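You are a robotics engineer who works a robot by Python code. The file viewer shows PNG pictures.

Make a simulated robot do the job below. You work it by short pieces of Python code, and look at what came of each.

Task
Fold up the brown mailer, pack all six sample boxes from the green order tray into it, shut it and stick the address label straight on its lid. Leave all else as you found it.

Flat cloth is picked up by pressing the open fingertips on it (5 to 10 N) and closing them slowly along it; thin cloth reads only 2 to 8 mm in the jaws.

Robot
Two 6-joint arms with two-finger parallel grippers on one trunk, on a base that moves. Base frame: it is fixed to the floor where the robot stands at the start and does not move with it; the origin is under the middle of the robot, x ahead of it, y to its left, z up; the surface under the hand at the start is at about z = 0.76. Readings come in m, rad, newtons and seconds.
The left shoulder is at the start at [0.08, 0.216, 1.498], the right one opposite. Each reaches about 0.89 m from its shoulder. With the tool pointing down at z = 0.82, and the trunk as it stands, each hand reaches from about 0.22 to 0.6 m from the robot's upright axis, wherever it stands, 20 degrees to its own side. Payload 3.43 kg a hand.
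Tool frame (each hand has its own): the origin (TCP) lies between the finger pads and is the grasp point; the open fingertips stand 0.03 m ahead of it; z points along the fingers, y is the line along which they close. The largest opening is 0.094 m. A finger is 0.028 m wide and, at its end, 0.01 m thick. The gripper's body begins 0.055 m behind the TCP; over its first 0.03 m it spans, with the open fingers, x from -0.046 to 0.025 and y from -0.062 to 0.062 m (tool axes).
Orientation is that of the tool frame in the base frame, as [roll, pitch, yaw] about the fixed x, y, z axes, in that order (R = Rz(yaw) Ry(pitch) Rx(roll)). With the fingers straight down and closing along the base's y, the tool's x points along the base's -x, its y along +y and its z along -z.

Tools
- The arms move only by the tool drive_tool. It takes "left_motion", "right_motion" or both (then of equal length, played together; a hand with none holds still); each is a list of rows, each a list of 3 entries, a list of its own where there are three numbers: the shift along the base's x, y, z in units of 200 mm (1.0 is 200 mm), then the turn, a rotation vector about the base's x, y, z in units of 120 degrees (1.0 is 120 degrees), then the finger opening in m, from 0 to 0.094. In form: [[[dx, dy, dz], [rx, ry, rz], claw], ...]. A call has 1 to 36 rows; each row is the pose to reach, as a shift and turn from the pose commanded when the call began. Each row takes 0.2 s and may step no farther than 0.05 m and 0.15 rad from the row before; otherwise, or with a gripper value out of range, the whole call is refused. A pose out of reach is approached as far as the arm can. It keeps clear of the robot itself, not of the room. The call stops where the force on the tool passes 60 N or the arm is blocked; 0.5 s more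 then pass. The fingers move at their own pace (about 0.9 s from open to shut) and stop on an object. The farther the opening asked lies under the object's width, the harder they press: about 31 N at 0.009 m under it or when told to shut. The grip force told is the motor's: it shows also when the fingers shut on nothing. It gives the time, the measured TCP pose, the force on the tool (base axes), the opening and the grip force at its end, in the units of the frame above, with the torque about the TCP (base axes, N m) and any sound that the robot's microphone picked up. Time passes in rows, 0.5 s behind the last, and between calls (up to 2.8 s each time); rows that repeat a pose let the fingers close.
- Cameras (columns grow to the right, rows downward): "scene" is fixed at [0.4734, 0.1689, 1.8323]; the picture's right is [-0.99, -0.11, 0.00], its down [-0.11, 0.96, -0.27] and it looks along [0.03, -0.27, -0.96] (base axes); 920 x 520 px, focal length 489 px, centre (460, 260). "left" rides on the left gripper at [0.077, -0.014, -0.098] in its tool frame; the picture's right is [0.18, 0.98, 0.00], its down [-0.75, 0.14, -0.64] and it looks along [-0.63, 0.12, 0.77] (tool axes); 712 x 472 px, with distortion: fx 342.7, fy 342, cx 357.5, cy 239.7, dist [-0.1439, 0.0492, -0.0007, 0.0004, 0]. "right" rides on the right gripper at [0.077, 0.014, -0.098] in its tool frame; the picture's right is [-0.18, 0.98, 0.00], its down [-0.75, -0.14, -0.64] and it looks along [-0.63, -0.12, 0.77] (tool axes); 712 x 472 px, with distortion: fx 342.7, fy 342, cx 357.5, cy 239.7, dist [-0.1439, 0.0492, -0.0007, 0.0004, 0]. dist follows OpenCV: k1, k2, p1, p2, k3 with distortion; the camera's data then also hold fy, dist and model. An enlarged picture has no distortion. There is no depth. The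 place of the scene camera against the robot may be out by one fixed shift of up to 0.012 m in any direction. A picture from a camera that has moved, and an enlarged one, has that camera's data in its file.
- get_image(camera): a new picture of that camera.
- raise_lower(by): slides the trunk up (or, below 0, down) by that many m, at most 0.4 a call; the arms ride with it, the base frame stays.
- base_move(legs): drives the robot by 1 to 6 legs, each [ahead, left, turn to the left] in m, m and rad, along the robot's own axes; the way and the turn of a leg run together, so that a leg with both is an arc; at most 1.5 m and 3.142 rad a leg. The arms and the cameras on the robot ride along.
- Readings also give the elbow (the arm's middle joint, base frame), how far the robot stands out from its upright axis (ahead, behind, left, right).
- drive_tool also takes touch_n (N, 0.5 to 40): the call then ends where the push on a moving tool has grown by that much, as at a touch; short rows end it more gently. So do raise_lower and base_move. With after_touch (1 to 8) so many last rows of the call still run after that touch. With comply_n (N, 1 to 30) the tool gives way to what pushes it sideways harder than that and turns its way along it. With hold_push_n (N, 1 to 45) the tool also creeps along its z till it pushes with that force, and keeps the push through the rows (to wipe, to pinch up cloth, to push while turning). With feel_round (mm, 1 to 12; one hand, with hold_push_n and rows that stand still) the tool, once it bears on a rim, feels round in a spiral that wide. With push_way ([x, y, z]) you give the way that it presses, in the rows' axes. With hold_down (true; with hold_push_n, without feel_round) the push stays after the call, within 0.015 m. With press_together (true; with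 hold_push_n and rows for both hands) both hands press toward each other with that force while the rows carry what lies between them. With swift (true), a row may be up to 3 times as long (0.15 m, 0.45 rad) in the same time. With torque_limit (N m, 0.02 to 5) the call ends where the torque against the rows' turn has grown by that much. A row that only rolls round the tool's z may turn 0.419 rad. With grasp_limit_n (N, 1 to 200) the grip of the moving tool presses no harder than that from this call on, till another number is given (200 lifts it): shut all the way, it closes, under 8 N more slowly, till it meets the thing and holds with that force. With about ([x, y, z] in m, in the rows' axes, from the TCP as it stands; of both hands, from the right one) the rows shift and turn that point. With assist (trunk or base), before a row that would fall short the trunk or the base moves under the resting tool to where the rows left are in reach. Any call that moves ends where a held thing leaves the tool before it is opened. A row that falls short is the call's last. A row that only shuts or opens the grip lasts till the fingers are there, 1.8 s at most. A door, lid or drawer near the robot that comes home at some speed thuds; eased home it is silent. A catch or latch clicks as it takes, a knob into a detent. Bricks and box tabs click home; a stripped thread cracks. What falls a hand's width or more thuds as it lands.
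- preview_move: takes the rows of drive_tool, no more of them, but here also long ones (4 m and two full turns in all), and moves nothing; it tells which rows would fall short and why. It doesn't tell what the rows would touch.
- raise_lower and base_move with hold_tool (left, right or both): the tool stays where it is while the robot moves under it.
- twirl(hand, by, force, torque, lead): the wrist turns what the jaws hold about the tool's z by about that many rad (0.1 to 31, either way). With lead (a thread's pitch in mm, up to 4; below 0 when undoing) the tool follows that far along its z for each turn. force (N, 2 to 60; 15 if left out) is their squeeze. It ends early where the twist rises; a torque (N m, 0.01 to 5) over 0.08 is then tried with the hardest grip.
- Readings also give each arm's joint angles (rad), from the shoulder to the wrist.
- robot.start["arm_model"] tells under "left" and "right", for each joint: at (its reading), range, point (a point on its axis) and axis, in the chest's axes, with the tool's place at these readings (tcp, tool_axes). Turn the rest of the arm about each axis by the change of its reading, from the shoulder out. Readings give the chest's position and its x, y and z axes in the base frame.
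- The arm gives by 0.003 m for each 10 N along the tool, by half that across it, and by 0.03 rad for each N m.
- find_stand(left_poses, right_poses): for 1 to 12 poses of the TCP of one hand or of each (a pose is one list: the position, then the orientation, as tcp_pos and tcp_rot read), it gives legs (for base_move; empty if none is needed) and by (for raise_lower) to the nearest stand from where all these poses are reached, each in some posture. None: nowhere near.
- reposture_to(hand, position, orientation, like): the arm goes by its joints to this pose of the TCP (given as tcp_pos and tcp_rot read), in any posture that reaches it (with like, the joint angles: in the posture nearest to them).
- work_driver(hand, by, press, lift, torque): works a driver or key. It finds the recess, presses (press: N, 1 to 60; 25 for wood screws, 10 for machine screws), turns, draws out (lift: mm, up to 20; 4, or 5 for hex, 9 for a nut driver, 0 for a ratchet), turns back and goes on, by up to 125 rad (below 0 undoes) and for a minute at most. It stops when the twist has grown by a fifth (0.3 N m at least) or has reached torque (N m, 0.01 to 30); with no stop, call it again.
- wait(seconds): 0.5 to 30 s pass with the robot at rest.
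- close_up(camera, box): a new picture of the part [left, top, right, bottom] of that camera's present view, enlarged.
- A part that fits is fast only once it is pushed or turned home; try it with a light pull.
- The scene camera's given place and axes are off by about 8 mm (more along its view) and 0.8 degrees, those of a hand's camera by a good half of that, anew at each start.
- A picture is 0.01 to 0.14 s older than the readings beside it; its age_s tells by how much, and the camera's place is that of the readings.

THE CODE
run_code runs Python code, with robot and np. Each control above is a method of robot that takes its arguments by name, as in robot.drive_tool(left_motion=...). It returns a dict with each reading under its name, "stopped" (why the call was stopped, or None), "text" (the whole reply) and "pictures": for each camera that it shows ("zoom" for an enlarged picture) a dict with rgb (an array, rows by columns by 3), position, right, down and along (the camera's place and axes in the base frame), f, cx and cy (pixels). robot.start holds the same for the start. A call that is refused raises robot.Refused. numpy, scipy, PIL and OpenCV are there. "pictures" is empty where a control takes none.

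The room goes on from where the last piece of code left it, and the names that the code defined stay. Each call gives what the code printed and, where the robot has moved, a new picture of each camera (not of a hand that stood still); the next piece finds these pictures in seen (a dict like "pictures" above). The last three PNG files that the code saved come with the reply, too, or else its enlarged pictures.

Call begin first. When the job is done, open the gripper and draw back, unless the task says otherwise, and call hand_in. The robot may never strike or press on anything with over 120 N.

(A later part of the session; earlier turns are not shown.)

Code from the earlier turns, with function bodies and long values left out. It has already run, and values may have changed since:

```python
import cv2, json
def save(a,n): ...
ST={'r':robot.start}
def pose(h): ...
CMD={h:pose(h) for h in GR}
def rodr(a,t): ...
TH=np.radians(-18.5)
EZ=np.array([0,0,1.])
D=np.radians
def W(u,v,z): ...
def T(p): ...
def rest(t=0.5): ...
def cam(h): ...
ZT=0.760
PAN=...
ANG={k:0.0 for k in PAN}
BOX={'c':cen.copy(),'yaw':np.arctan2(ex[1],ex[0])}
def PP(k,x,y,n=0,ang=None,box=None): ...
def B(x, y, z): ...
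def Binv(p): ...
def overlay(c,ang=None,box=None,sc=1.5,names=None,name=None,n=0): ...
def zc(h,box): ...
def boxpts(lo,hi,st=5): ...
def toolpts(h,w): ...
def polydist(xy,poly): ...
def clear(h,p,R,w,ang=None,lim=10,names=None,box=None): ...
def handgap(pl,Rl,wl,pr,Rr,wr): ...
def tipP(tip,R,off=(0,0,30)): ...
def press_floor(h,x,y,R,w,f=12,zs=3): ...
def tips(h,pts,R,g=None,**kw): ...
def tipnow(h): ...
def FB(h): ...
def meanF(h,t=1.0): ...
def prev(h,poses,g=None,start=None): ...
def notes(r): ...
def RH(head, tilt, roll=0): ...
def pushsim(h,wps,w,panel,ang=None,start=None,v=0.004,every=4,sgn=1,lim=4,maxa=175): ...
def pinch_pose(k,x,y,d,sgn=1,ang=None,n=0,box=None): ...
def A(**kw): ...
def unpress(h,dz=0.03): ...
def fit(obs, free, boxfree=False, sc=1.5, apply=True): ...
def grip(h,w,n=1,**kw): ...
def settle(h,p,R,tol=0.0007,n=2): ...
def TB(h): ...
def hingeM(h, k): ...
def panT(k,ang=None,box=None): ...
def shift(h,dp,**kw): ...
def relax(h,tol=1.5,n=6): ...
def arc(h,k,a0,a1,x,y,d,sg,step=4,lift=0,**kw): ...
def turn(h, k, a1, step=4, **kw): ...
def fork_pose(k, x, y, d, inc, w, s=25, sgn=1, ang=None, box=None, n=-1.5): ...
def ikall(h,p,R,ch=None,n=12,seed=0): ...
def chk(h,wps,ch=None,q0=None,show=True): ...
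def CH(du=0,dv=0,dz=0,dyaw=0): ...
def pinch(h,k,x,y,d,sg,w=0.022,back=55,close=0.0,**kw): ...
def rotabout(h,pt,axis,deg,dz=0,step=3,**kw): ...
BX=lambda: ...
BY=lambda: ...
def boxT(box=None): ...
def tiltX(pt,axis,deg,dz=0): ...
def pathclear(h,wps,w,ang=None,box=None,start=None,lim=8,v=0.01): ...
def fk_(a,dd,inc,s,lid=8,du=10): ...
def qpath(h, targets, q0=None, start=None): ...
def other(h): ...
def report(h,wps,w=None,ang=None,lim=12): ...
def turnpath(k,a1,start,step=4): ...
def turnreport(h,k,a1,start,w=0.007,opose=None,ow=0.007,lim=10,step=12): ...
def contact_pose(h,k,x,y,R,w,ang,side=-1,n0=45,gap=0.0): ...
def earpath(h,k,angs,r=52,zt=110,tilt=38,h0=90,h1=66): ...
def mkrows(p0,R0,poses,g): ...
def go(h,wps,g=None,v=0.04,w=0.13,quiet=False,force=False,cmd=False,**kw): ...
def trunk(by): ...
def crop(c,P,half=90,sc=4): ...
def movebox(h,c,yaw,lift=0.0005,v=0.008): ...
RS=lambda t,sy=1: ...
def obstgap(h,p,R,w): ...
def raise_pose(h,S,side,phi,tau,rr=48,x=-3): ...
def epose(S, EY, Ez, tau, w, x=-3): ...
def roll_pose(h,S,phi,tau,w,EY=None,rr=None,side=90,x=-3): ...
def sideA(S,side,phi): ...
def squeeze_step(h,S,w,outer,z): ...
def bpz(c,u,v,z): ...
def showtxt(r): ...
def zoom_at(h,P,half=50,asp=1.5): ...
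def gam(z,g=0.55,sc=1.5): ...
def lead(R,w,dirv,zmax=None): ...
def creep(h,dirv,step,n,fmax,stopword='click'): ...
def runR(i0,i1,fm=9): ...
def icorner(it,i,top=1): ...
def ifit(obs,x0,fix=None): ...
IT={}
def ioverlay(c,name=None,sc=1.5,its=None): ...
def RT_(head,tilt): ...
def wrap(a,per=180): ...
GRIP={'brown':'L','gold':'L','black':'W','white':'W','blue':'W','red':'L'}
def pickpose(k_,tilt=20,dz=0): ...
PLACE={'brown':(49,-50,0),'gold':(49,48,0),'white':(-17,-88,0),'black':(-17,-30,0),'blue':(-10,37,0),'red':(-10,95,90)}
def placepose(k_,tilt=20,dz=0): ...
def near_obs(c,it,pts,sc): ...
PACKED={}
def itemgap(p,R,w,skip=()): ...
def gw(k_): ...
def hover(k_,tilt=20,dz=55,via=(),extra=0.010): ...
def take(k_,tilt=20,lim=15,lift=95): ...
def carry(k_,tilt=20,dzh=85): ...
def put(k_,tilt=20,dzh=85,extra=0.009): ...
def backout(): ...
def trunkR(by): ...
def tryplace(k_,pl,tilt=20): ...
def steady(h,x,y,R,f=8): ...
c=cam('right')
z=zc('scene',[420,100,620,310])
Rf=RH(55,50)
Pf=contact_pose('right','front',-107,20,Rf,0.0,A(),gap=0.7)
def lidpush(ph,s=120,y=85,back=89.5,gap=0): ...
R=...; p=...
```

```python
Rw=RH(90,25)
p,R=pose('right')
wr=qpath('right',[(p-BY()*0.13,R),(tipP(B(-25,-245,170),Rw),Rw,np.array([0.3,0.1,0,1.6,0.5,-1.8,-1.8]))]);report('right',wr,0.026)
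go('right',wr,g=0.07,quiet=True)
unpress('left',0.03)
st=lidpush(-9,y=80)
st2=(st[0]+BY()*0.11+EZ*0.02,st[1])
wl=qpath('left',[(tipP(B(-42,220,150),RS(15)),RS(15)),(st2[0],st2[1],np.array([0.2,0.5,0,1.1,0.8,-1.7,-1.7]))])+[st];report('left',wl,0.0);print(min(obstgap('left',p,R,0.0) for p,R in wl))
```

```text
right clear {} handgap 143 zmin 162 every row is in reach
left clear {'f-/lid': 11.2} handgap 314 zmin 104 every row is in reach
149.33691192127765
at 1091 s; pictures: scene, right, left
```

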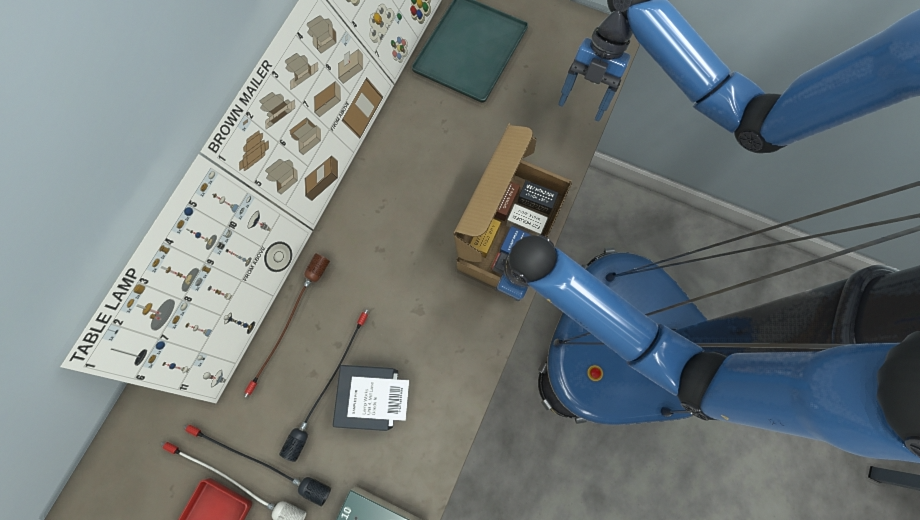

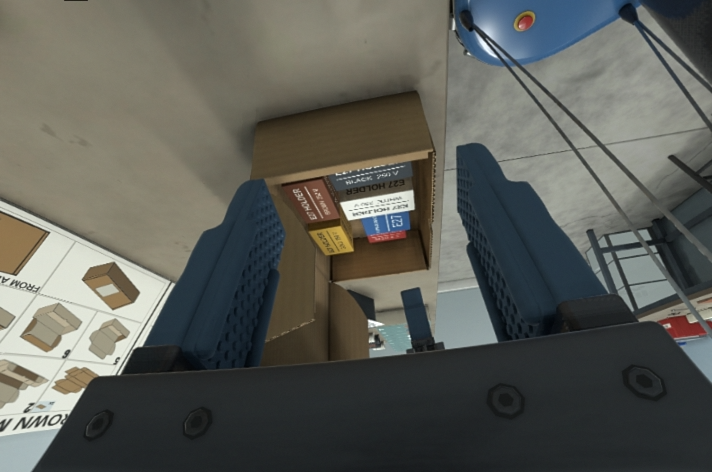

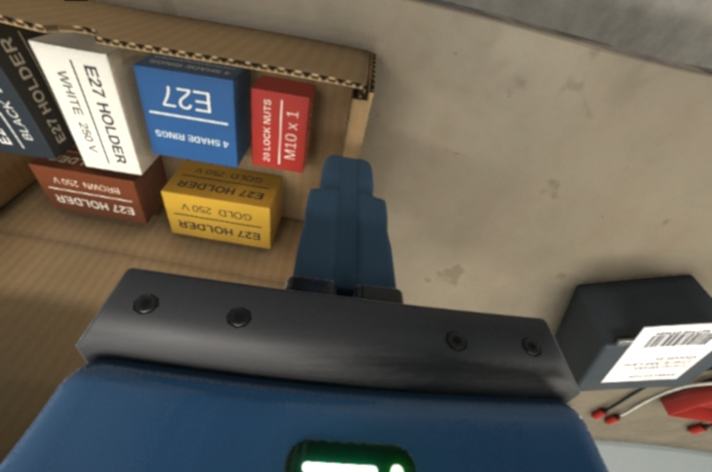

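```python
go('left',wl,quiet=True);settle('left',*st);rest(0.5);print(FB('left').round(1))
def lidsteps(phs,fm=4.5):
    for ph in phs:
        r=go('left',[lidpush(ph,y=80)],v=0.004,cmd=True,quiet=True);r=rest(0.5);notes(r);print(ph,FB('left').round(1),tipnow('left').round(1))
        if np.linalg.norm(FB('left'))>fm: print('high');break
    ANG.update(lid=ph,back=89.5)
    c=cam('left');overlay(c,name='o1.png');z=zc('scene',[420,100,620,310]);overlay(z,name='o2.png');c=cam('right');overlay(c,name='o3.png')
lidsteps([-3,2,7,12,17,22,27])
```

```text
[ 0.1 -0.1  0.2]
-3 [ 0.   0.1 -0. ] [100.2  78.2 187.3]
2 [0.9 0.  0.8] [ 88.2  79.2 190.9]
7 [1.1 0.1 0. ] [ 75.7  81.2 189.8]
12 [1.  0.3 0.4] [ 65.4  79.4 191.1]
17 [0.6 0.6 0.2] [ 52.5  79.  189.9]
22 [ 0.8 -0.   0.5] [ 43.4  80.3 186.1]
27 [1.4 0.4 0.7] [ 33.5  79.3 183.5]
at 1110 s; pictures: scene, left, o1.png, o2.png, o3.png
```

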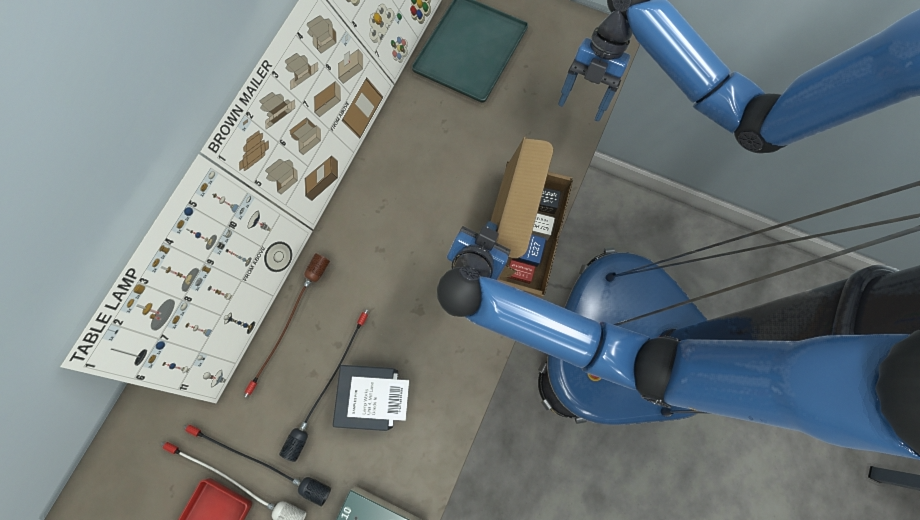

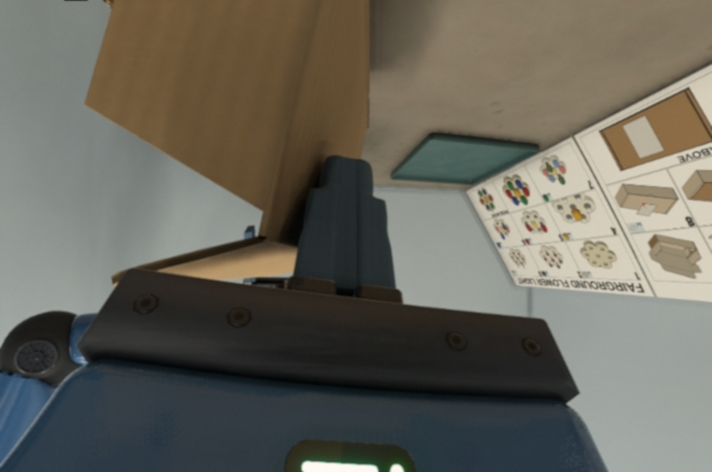

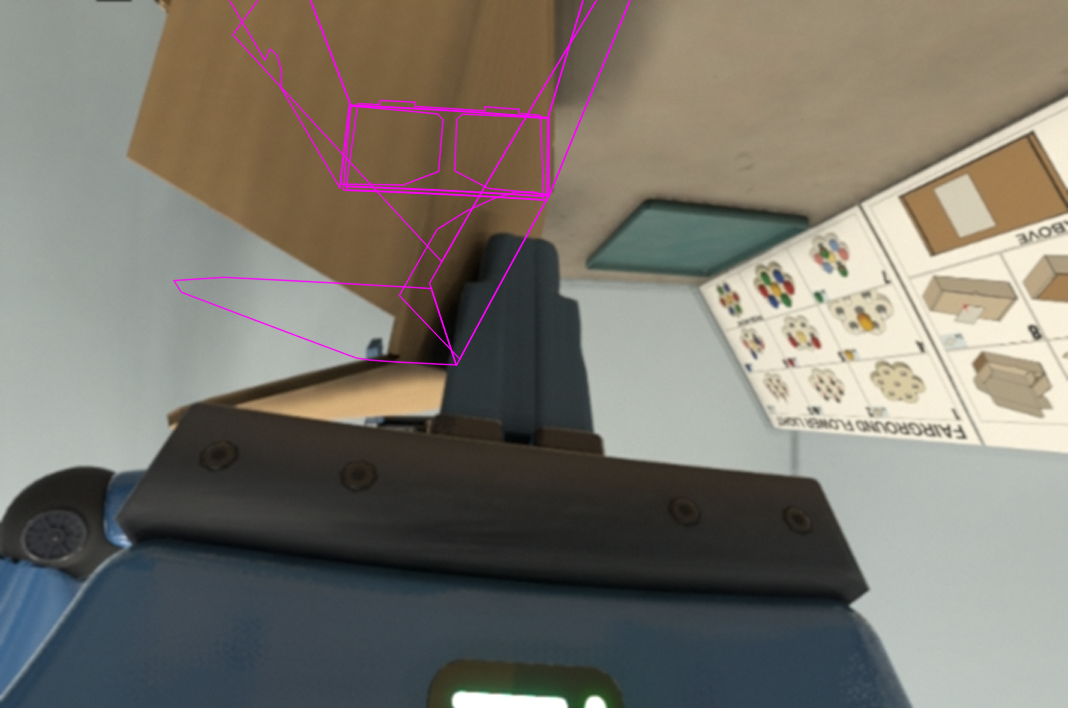

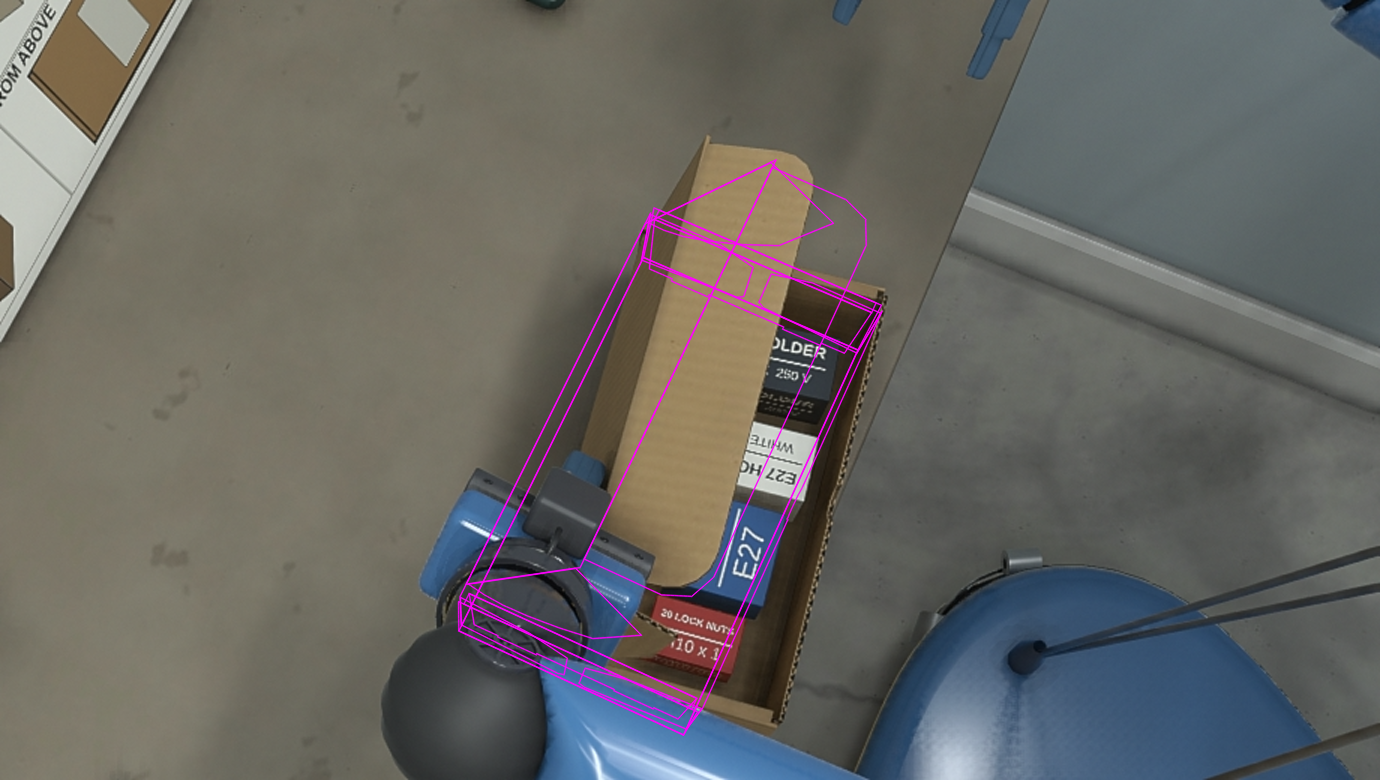

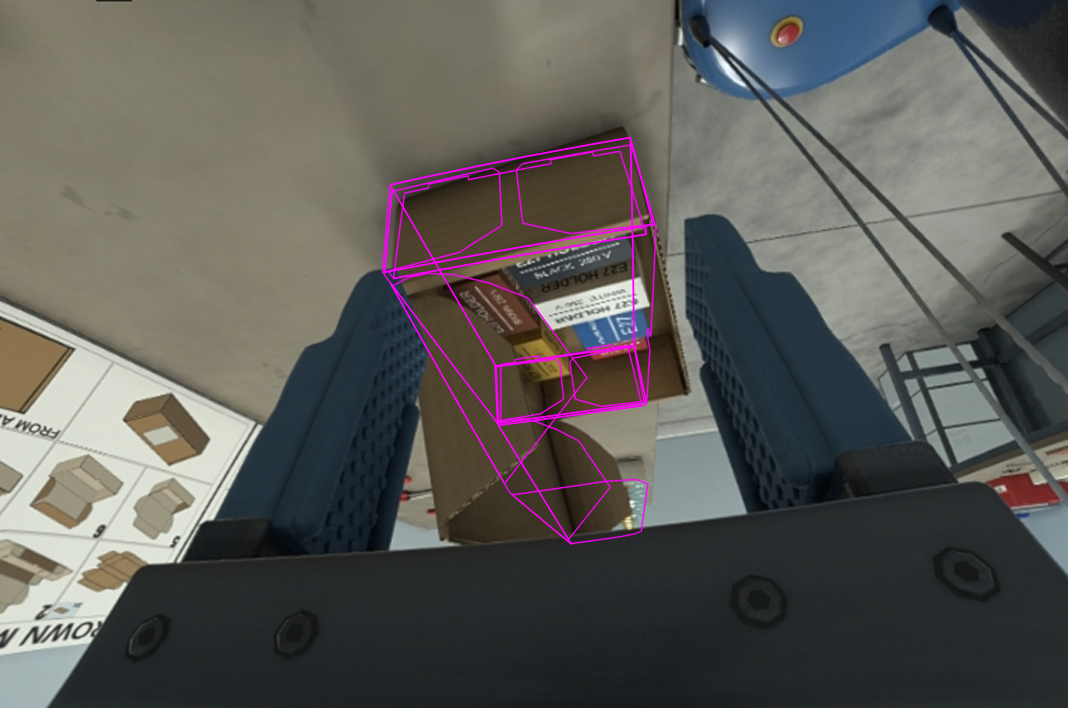

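```python
p,R=CMD['left']
go('left',[(p+BX()*0.035,R),(p+BX()*0.04+BY()*0.14+EZ*0.04,R)],v=0.015,quiet=True,cmd=True);rest(0.5)
ANG.update(lid=0,back=88)
z=zc('scene',[440,120,620,320]);save(cv2.resize(z['rgb'],None,fx=1.5,fy=1.5,interpolation=cv2.INTER_CUBIC),'o2.png')
cl=cam('left');cr=cam('right')
```

```text
at 1113 s; pictures: scene, left, o2.png
```

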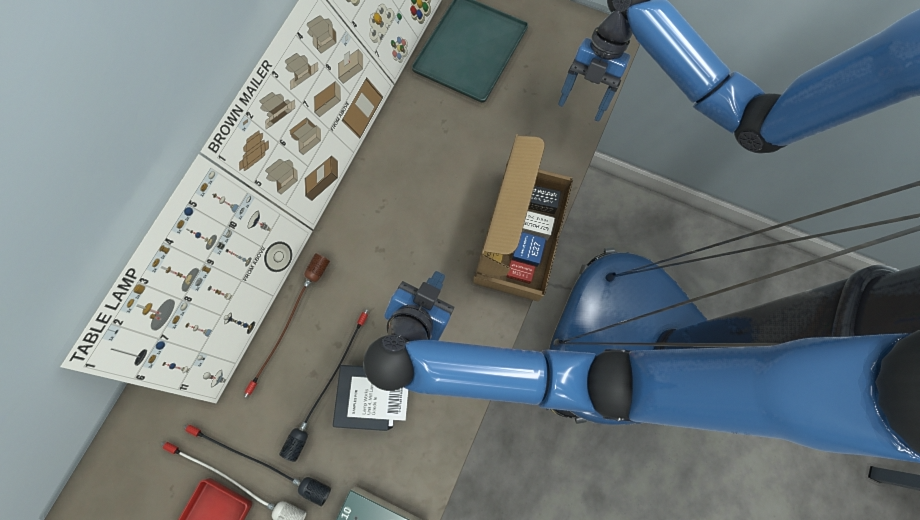

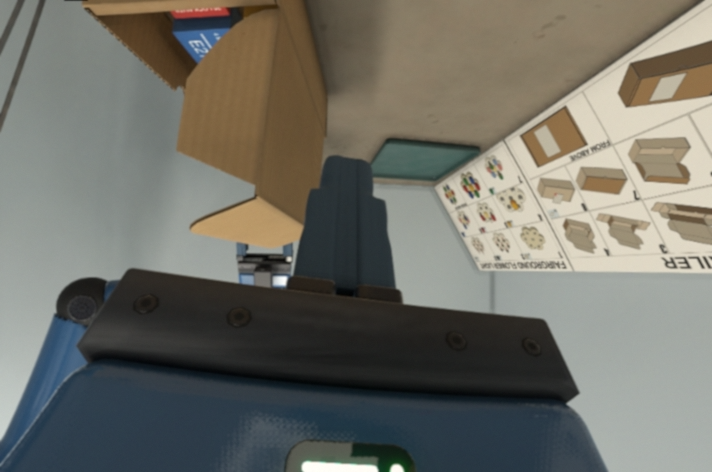

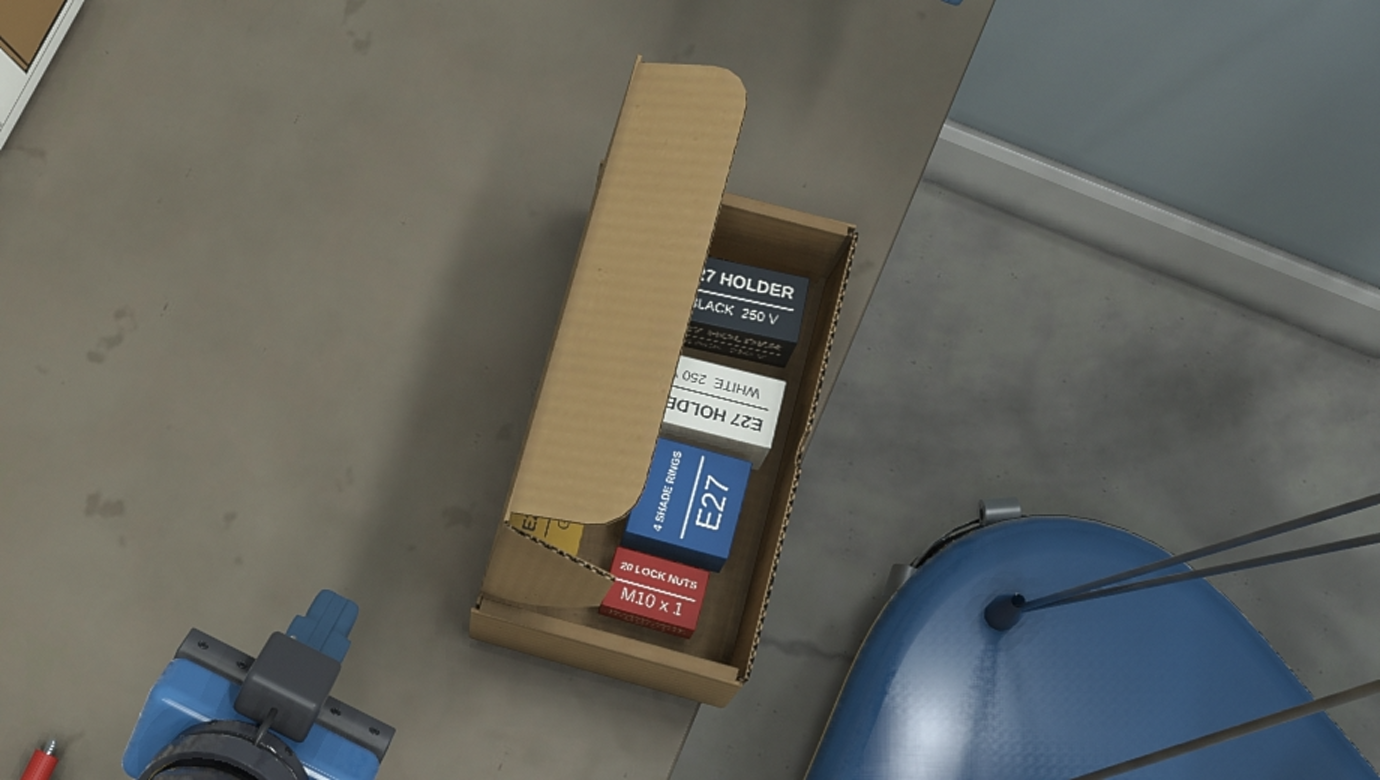

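```python
def setitems():
    global PACKED
    for k_,(X,Y,hd) in PLACE.items():
        t=T(B(X,Y,0));IT[k_][:3]=[t[0],t[1],np.degrees(BOX['yaw']-TH)+hd+(90 if GRIP[k_]=='L' else 0)];PACKED[k_]=IT[k_]
PLACE['black']=(-18,-88,0);PLACE['white']=(-18,-25,0);PLACE['blue']=(-23.5,33,90);PLACE['red']=(-23,89,90)
fit([(z,'front',-143,-135,855,233),(z,'front',-143,135,747,680),(z,'sideL',75,206.5,473,606),(z,'floor',75,138.5,471,634),(z,'floor',-75,138.5,727,706),(z,'lid',285,-127,639,59),(z,'lid',285,127,508,520)],['lid'],boxfree=True)
print(T(BOX['c']),np.degrees(BOX['yaw']-TH));setitems()
overlay(z,name='o2.png');overlay(cl,name='o1.png');overlay(cr,name='o3.png');
```

```text
{'lid': np.float64(6.5)} res [ 0.5  0.5  0.6 -1.9  1.   1.3 -0.1  1.2 -2.4  0.   0.2 -0.7  0.1 -0.2] [-20.1   8.3   9.6]
[ 0.4193 -0.0695  0.76  ] 9.4532349703343
at 1113 s; pictures: o2.png, o1.png, o3.png
```

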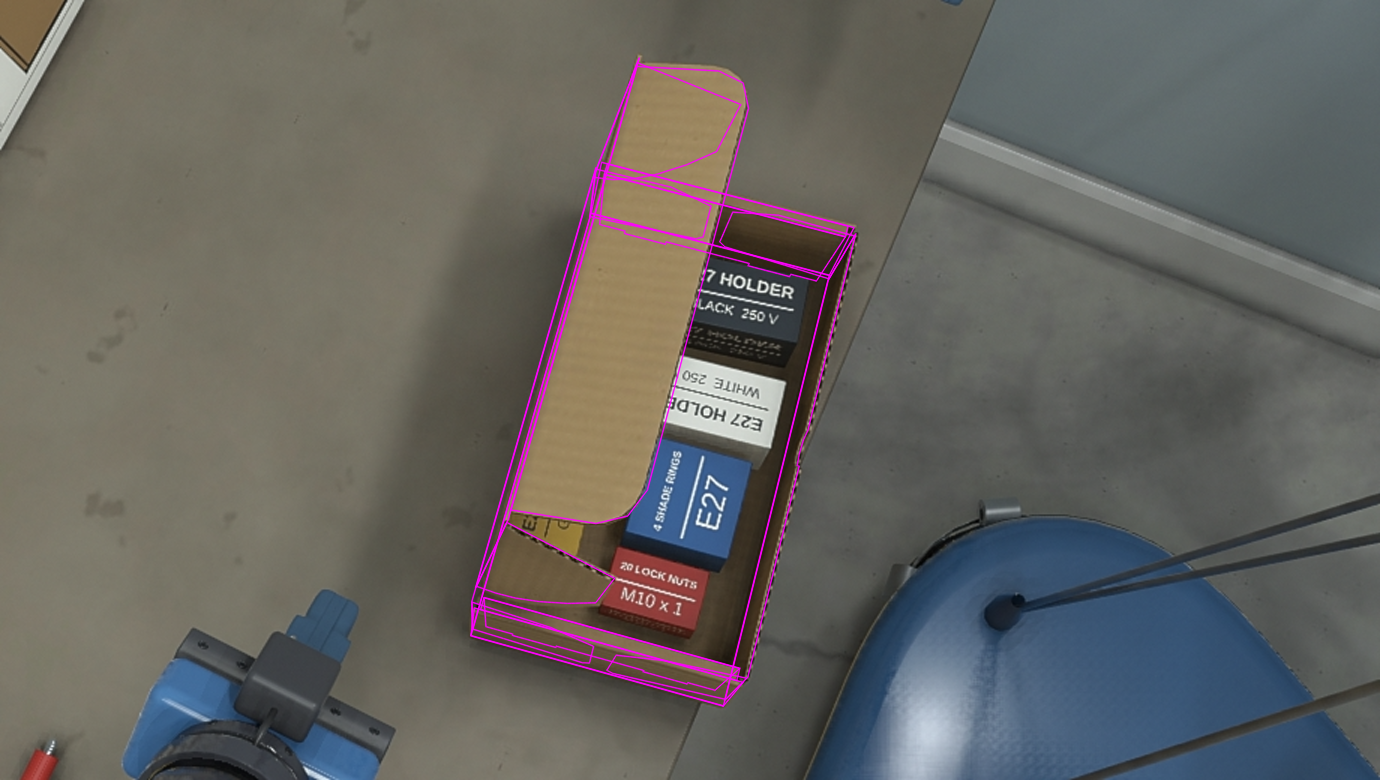

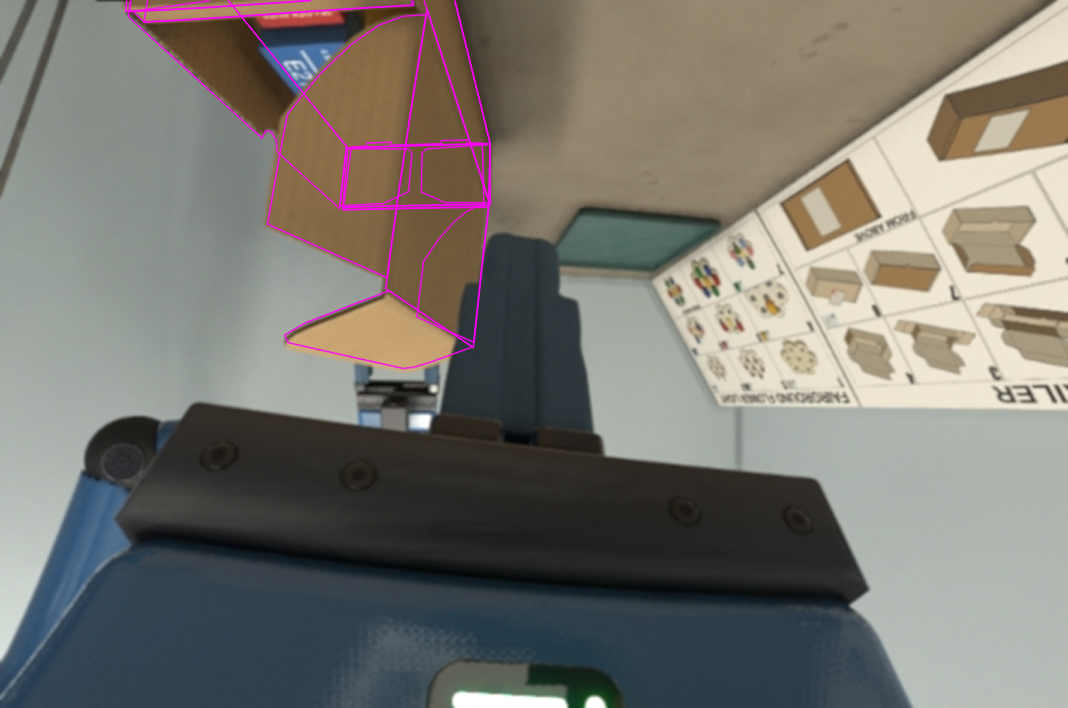

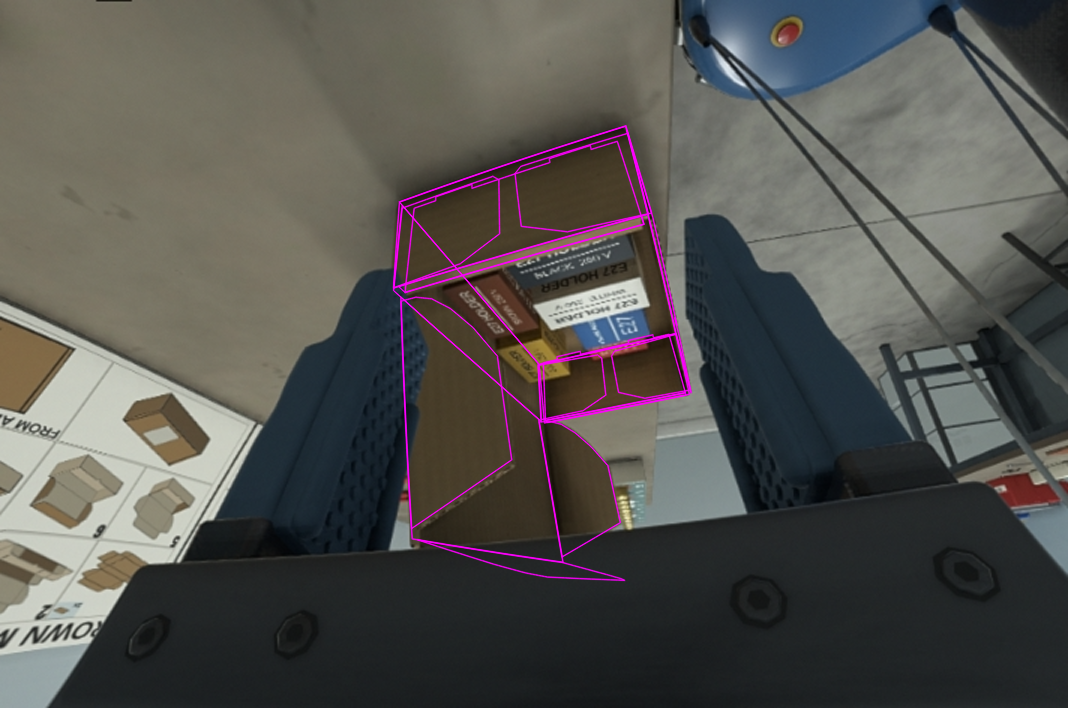

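```python
P=pinch_pose('front',-113,72,-15,1);pre=(P[0]-P[1][:,2]*0.055,P[1])
print(clear('left',*P,0.022,lim=15),itemgap(*P,0.022))
p,R=pose('left')
wl=qpath('left',[(tipP(B(-70,230,150),P[1]),P[1]),(tipP(B(-78,150,110),P[1]),P[1]),pre]);report('left',wl,0.022);print(min(obstgap('left',p,R,0.0) for p,R in wl))
```

```text
{'f+/front': 9.5, 'f-/front': 9.5} {'blue': 7.5}
left clear {} handgap 286 zmin 88 every row is in reach
157.55099202275218
at 1113 s; pictures: scene
```

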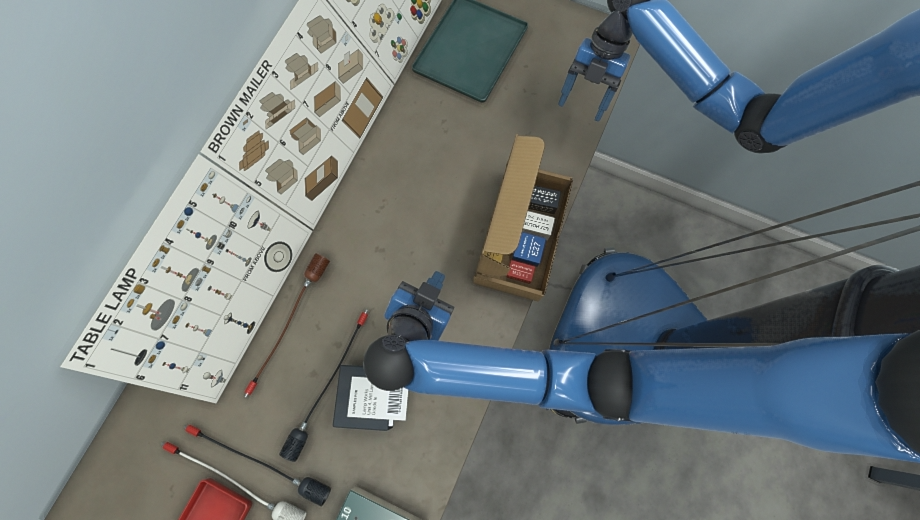

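```python
go('left',wl,g=0.022,quiet=True);settle('left',*pre);rest(0.5)
c=cam('left');overlay(c,name='o1.png')
pinch('left','front',-113,72,-15,1,back=40)
if abs(ST['r']['left_gripper_width']-0.005)<0.004 and np.linalg.norm(FB('left'))<4:
    movebox('left',W(0.465,-0.075,ZT),TH,v=0.005);setitems()
z=zc('scene',[420,110,600,310]);overlay(z,name='o2.png');c=cam('right');overlay(c,name='o3.png');
```

```text
pinched w 0.0064 F [ 0.2 -0.5  0.3] [-77.1  79.6  68.9] [-76.8  79.8  68.5]
moved [-1.9  0.4  3. ]
at 1127 s; pictures: scene, left, o1.png, o2.png, o3.png
```

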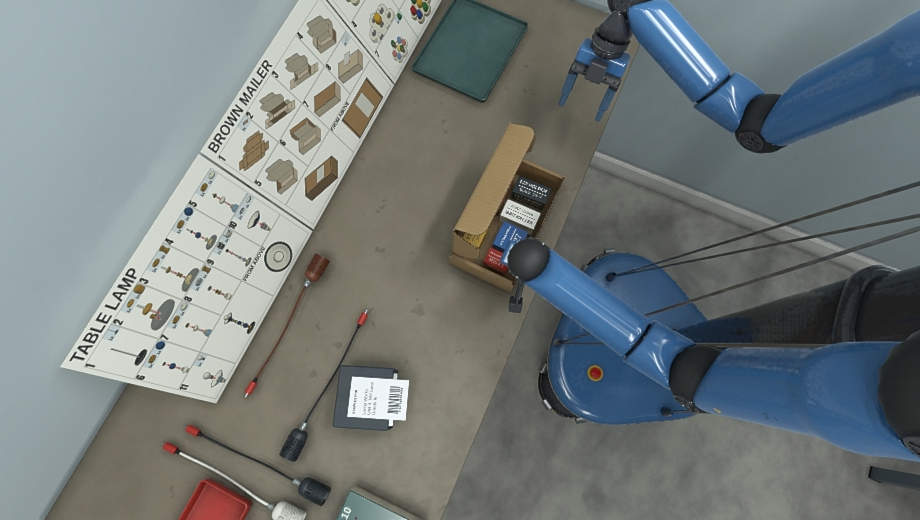

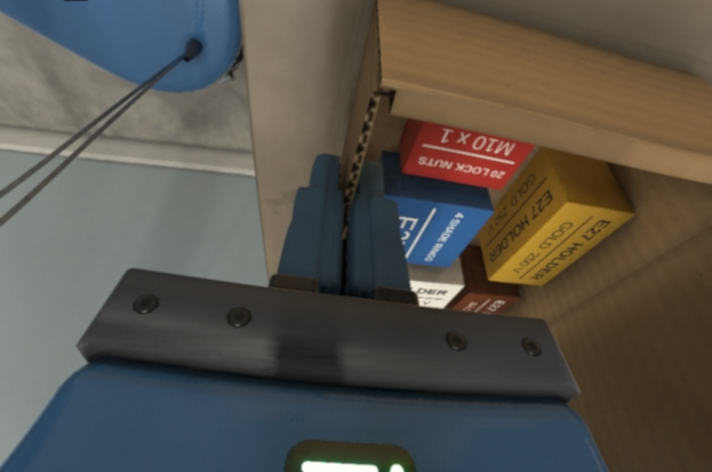

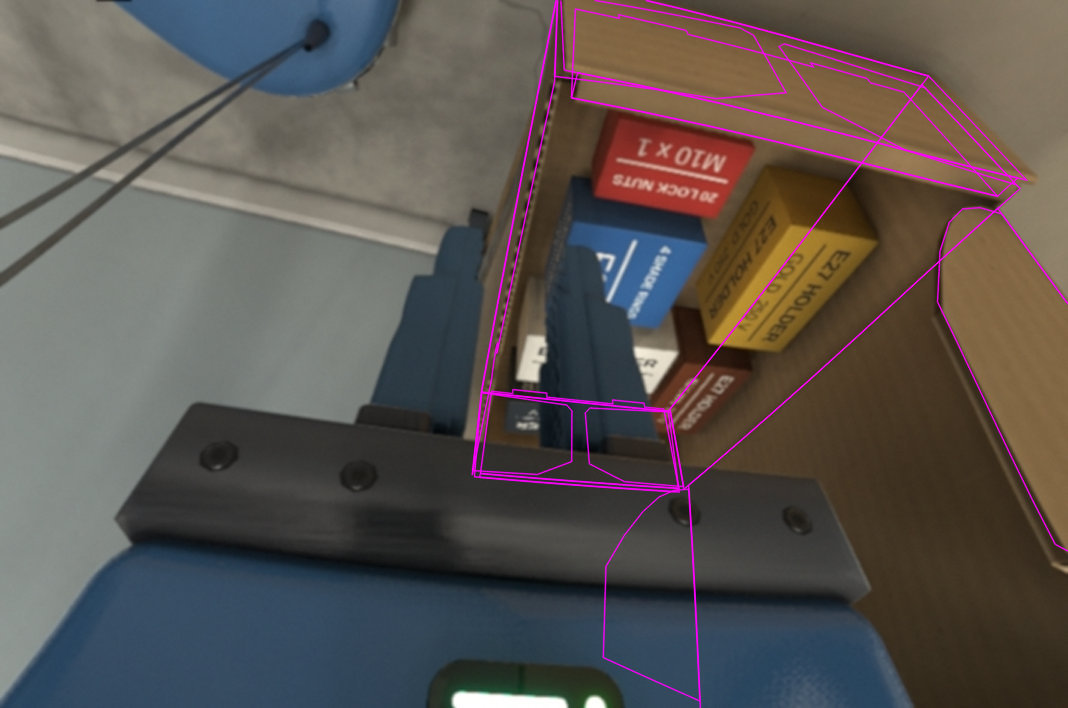

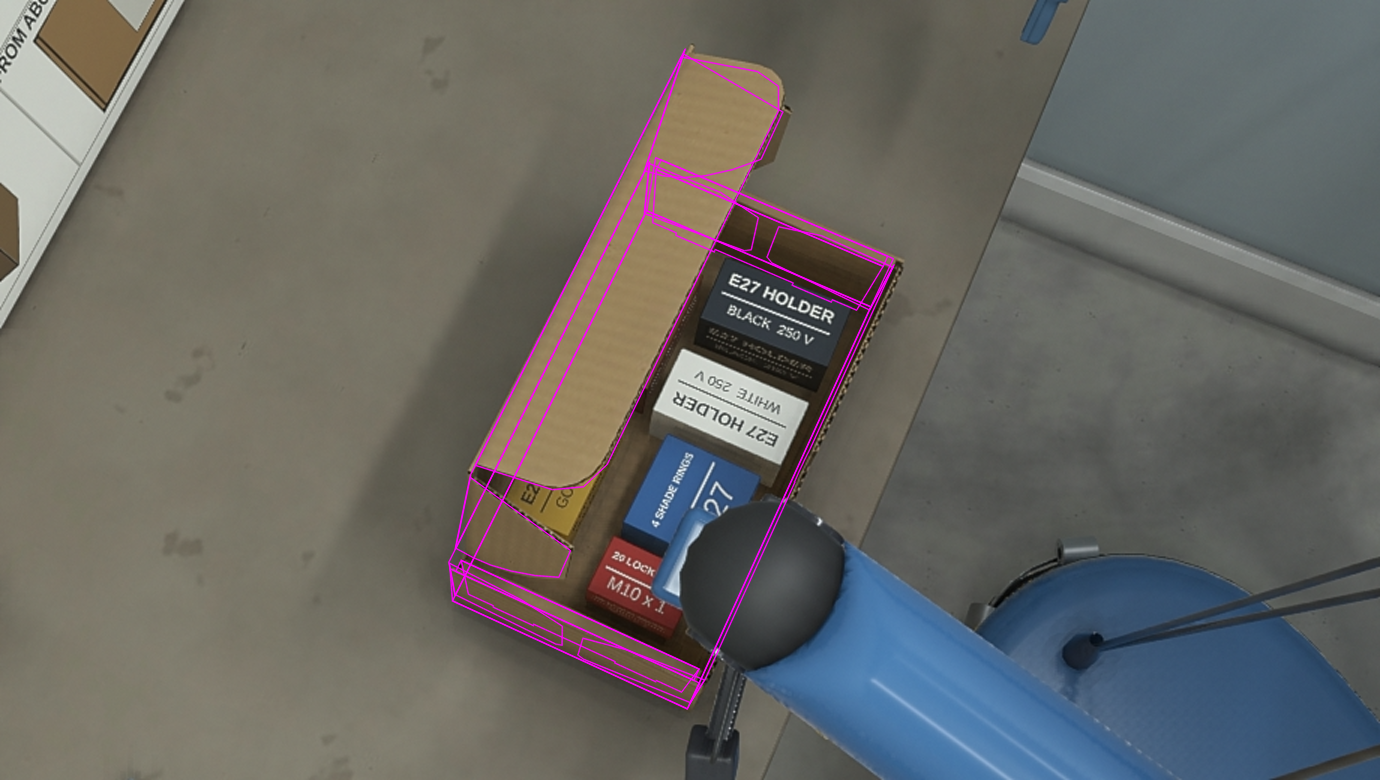

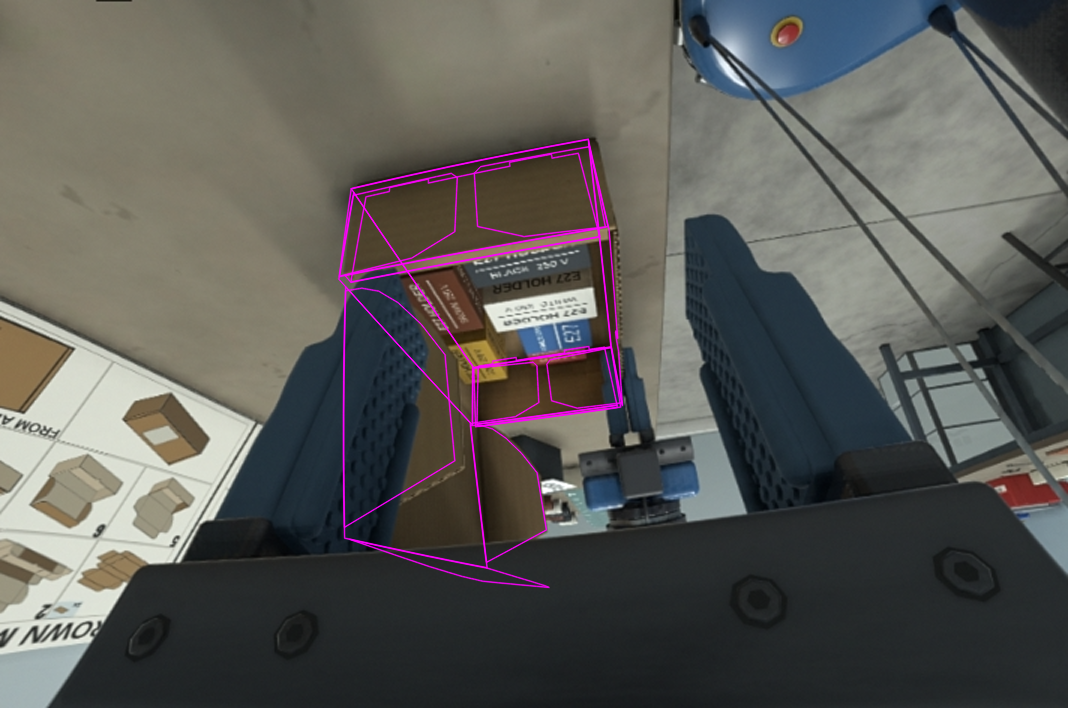

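```python
BOX['yaw']-=D(0.8);BOX['c']=BOX['c']-BX()*0.0012-BY()*0.0008
for hd,tl,yy in [(-60,55,65),(-65,55,65),(-55,58,60)]:
    Rf=RH(hd,tl);Pf=contact_pose('left','front',-103,yy,Rf,0.0,A(),gap=0.5)
    print(hd,tl,Binv(Pf[0]+Rf[:,2]*0.03).round(1),[q.round(2) for q in ikall('left',*Pf)])
    for ph in (45,56): print('  ',ph,clear('left',*Pf,0.0,A(lid=ph,back=89.5),lim=15))
def RSt(fwd,side): return rodr(BY(),-D(fwd))@RH(90,side)
def backfinger(ph,s,fwd,side,w,y=10,back=89.5,th=None,gap=0):
    # the far finger's tip touches the lid's outer face at s from the hinge
    R=RSt(fwd,side);a=A(lid=ph,back=back) if th is None else A(lid=ph,back=back,tuck=th)
    M=panT('lid',a);nv=M[:3,2];sg=1 if R[:,1]@BX()>0 else -1
    base=tipP(PP('lid',142+s,y,0,a),R)-R[:,1]*sg*w/2
    pts=toolpts('right',w)['f+' if sg>0 else 'f-']@R.T+base
    L=(pts-M[:3,3])@M[:3,:3]*1000;m=polydist(L[:,:2],np.array(PAN['lid'][3],float))<0.5
    return base+nv*(-1.5-gap-L[m,2].max())/1000,R
SEQ=[(0,130,-3,38),(7,130,-3,38),(15,129,-3,36),(23,127,-2,33),(31,123,0,28),(39,117,0,20),(46,110,0,10),(52,103,0,0)]
for ph,s,fw,sd in SEQ:
    p,R=backfinger(ph,s,fw,sd,0.094);q=[x.round(2) for x in ikall('right',p,R) if x[5]<0]
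    print(ph,Binv(p+R[:,2]*0.03).round(0),clear('right',p,R,0.094,A(lid=ph,back=89.5),lim=15),q,round(handgap(*Pf,0,p,R,0.094)))
```

```text
-60 55 [-90.7  65.   29.1] [array([ 0.05, -0.19,  0.  ,  1.33,  1.1 , -0.97, -1.71]), array([ 0.05, -0.19,  0.  ,  1.33, -2.04,  0.97,  1.43])]
   45 {'f+/front': 0.5, 'f-/front': 9.2}
   56 {'f+/front': 0.5, 'f-/front': 9.2, 'body/tuck': 3.0}
-65 55 [-90.5  65.   29.1] [array([ 0.08, -0.15,  0.  ,  1.29,  1.08, -1.06, -1.76]), array([ 0.07, -0.15,  0.  ,  1.29, -2.06,  1.06,  1.38])]
   45 {'f+/front': 0.5, 'f-/front': 9.6, 'body/front': 14.5, 'body/sideL': 11.6, 'body/stripL': 13.3}
   56 {'f+/front': 0.5, 'f-/front': 9.6, 'body/front': 14.5, 'body/tuck': 2.5, 'body/sideL': 11.6, 'body/stripL': 13.3}
-55 58 [-90.5  60.   29.1] [array([ 0.02, -0.22,  0.  ,  1.32,  1.22, -0.86, -1.74]), array([ 0.02, -0.22,  0.  ,  1.31, -1.92,  0.86,  1.4 ])]
   45 {'f+/front': 0.5, 'f-/front': 8.7}
   56 {'f+/front': 0.5, 'f-/front': 8.7, 'body/tuck': 6.6}
0 [ 32.  10. 201.] {'f-/lid': 0.0, 'f-/tuck': 1.9, 'body/tuck': 13.3} [array([-0.15,  0.32,  0.  ,  1.45,  0.66, -1.66, -1.28])] 154
7 [ 17.  10. 200.] {'f-/lid': 0.0, 'f-/tuck': 4.6} [array([-0.16,  0.28,  0.  ,  1.51,  0.66, -1.67, -1.26])] 148
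15 [  0.  10. 197.] {'f-/lid': -0.0, 'f-/tuck': 7.8} [array([-0.18,  0.23,  0.  ,  1.57,  0.63, -1.68, -1.24])] 138
23 [-16.  10. 189.] {'f-/lid': 0.0, 'f-/tuck': 10.9} [array([-0.21,  0.19,  0.  ,  1.63,  0.57, -1.68, -1.22])] 124
31 [-30.  10. 177.] {'f-/lid': 0.0, 'f-/tuck': 14.2} [array([-0.27,  0.15,  0.  ,  1.68,  0.47, -1.66, -1.2 ])] 108
39 [-41.  10. 163.] {'f+/tuck': 12.7, 'f-/lid': 0.0} [array([-0.35,  0.14,  0.  ,  1.68,  0.33, -1.69, -1.14])] 92
46 [-48.  10. 148.] {'f+/tuck': 8.7, 'f-/lid': 0.0} [array([-0.44,  0.17,  0.  ,  1.63,  0.16, -1.72, -1.08])] 80
52 [-51.  10. 134.] {'f+/tuck': 5.6, 'f-/lid': 0.0} [array([-0.53,  0.21,  0.  ,  1.54,  0.  , -1.76, -1.02])] 72
at 1127 s; pictures: none, as the robot has not moved
```

```python
Rf=RH(-55,58);Pf=contact_pose('left','front',-103,58,Rf,0.0,A(),gap=0.5)
grip('left',0.022);rest(0.5);p,R=pose('left');go('left',[(p-R[:,2]*0.055,R)],v=0.02,quiet=True)
p,R=pose('left');pre=(Pf[0]-BX()*0.02,Rf)
wl=qpath('left',[(p-BX()*0.03,R),(pre[0]+EZ*0.05-BX()*0.005,Rf)])+[pre];pc=report('left',wl,0.0)
if not pc:
    go('left',wl,g=0.0,quiet=True,v=0.03);settle('left',*pre);go('left',[Pf],v=0.004,quiet=True,cmd=True);rest(0.5);print(FB('left').round(1),tipnow('left').round(1))
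st=backfinger(0,130,-3,38,0.094)
s1=(st[0]+EZ*0.06-BY()*0.04,st[1])
wr=qpath('right',[(tipP(B(10,-200,265),RH(90,38)),RH(90,38)),s1])+[st];report('right',wr,0.094)
```

```text
left clear {} handgap 277 zmin 13 every row is in reach
[-0.1  0.3 -0.1] [-91.   56.4  31.1]
Traceback (most recent call last):
  File "code167", line 9, in <module>
    wr=qpath('right',[(tipP(B(10,-200,265),RH(90,38)),RH(90,38)),s1])+[st];report('right',wr,0.094)
       ~~~~~^^^^^^^^^^^^^^^^^^^^^^^^^^^^^^^^^^^^^^^^^^^^^^^^^^^^^^^^^
  File "code47", line 10, in qpath
    if not sols: raise RuntimeError('no IK for %s'%Binv(p))
                 ^^^^^^^^^^^^^^^^^^^^^^^^^^^^^^^^^^^^^^^^^^
RuntimeError: no IK for [  10.     -218.4698  288.6403]
at 1136 s; pictures: scene, left
```

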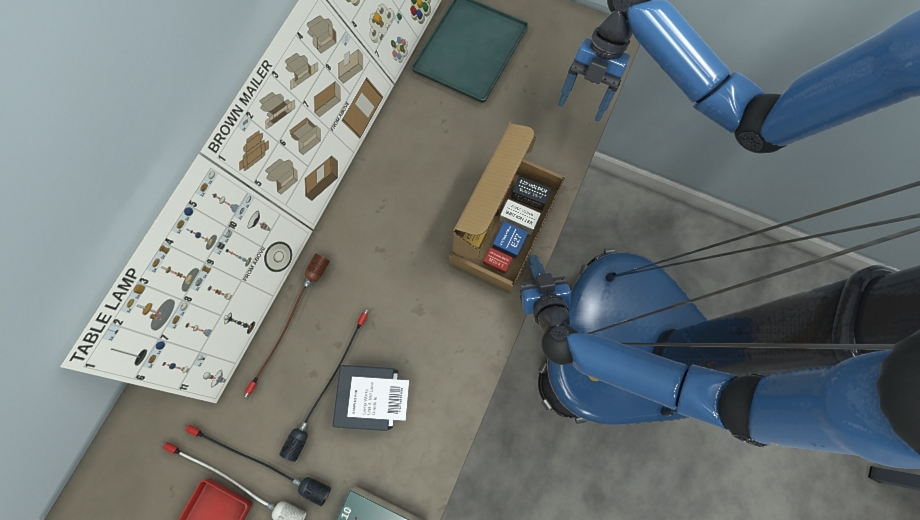

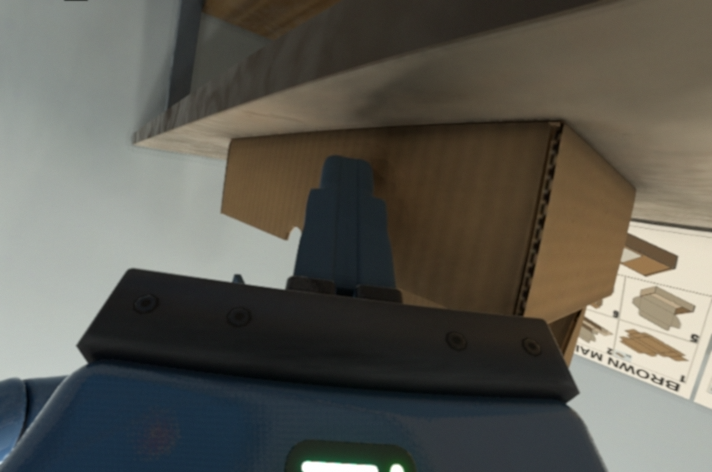

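```python
qr=np.array([0.1,0.3,0,1.5,0.9,-1.8,-1.5])
wr=qpath('right',[(tipP(B(0,-210,255),RH(90,55)),RH(90,55),qr),(tipP(B(25,-60,262),RH(90,50)),RH(90,50),qr),(st[0]+EZ*0.055-BY()*0.02,st[1],qr)])+[st];pc=report('right',wr,0.094)
if not pc or min(pc.values())>5:
    go('right',wr[:-1],g=0.094,quiet=True);go('right',[st],v=0.012,quiet=True);settle('right',*st);rest(0.5);print(FB('right').round(1))
    c=cam('right');overlay(c,name='o1.png')
```

```text
Traceback (most recent call last):
  File "code168", line 2, in <module>
    wr=qpath('right',[(tipP(B(0,-210,255),RH(90,55)),RH(90,55),qr),(tipP(B(25,-60,262),RH(90,50)),RH(90,50),qr),(st[0]+EZ*0.055-BY()*0.02,st[1],qr)])+[st];pc=report('right',wr,0.094)
       ~~~~~^^^^^^^^^^^^^^^^^^^^^^^^^^^^^^^^^^^^^^^^^^^^^^^^^^^^^^^^^^^^^^^^^^^^^^^^^^^^^^^^^^^^^^^^^^^^^^^^^^^^^^^^^^^^^^^^^^^^^^^^^^^^^^^^^^^^^^^^^
  File "code47", line 10, in qpath
    if not sols: raise RuntimeError('no IK for %s'%Binv(p))
                 ^^^^^^^^^^^^^^^^^^^^^^^^^^^^^^^^^^^^^^^^^^
RuntimeError: no IK for [   0.     -234.5746  272.2073]
at 1136 s; pictures: none, as the robot has not moved
```

```python
s0=(st[0]-BY()*0.165+EZ*0.005,rodr(BY(),-D(10))@st[1]);s1=(st[0]-BY()*0.10+EZ*0.008,st[1])
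for s_ in (s0,s1): print([q.round(2) for q in ikall('right',*s_)])
wr=qpath('right',[(s0[0]-BY()*0.03-EZ*0.01,s0[1],qr),(s0[0],s0[1],qr)])+[s1,st];pc=report('right',wr,0.094)
```

```text
[array([ 0.21,  0.24,  0.  ,  1.58,  0.69, -1.78, -1.64]), array([ 0.21,  0.24,  0.  ,  1.58, -2.45,  1.78,  1.5 ])]
[array([ 0.06,  0.3 ,  0.  ,  1.5 ,  0.68, -1.82, -1.42]), array([ 0.06,  0.3 ,  0.  ,  1.5 , -2.46,  1.82,  1.72])]
right clear {'f-/lid': 8.9} handgap 151 zmin 166 every row is in reach
at 1136 s; pictures: scene
```

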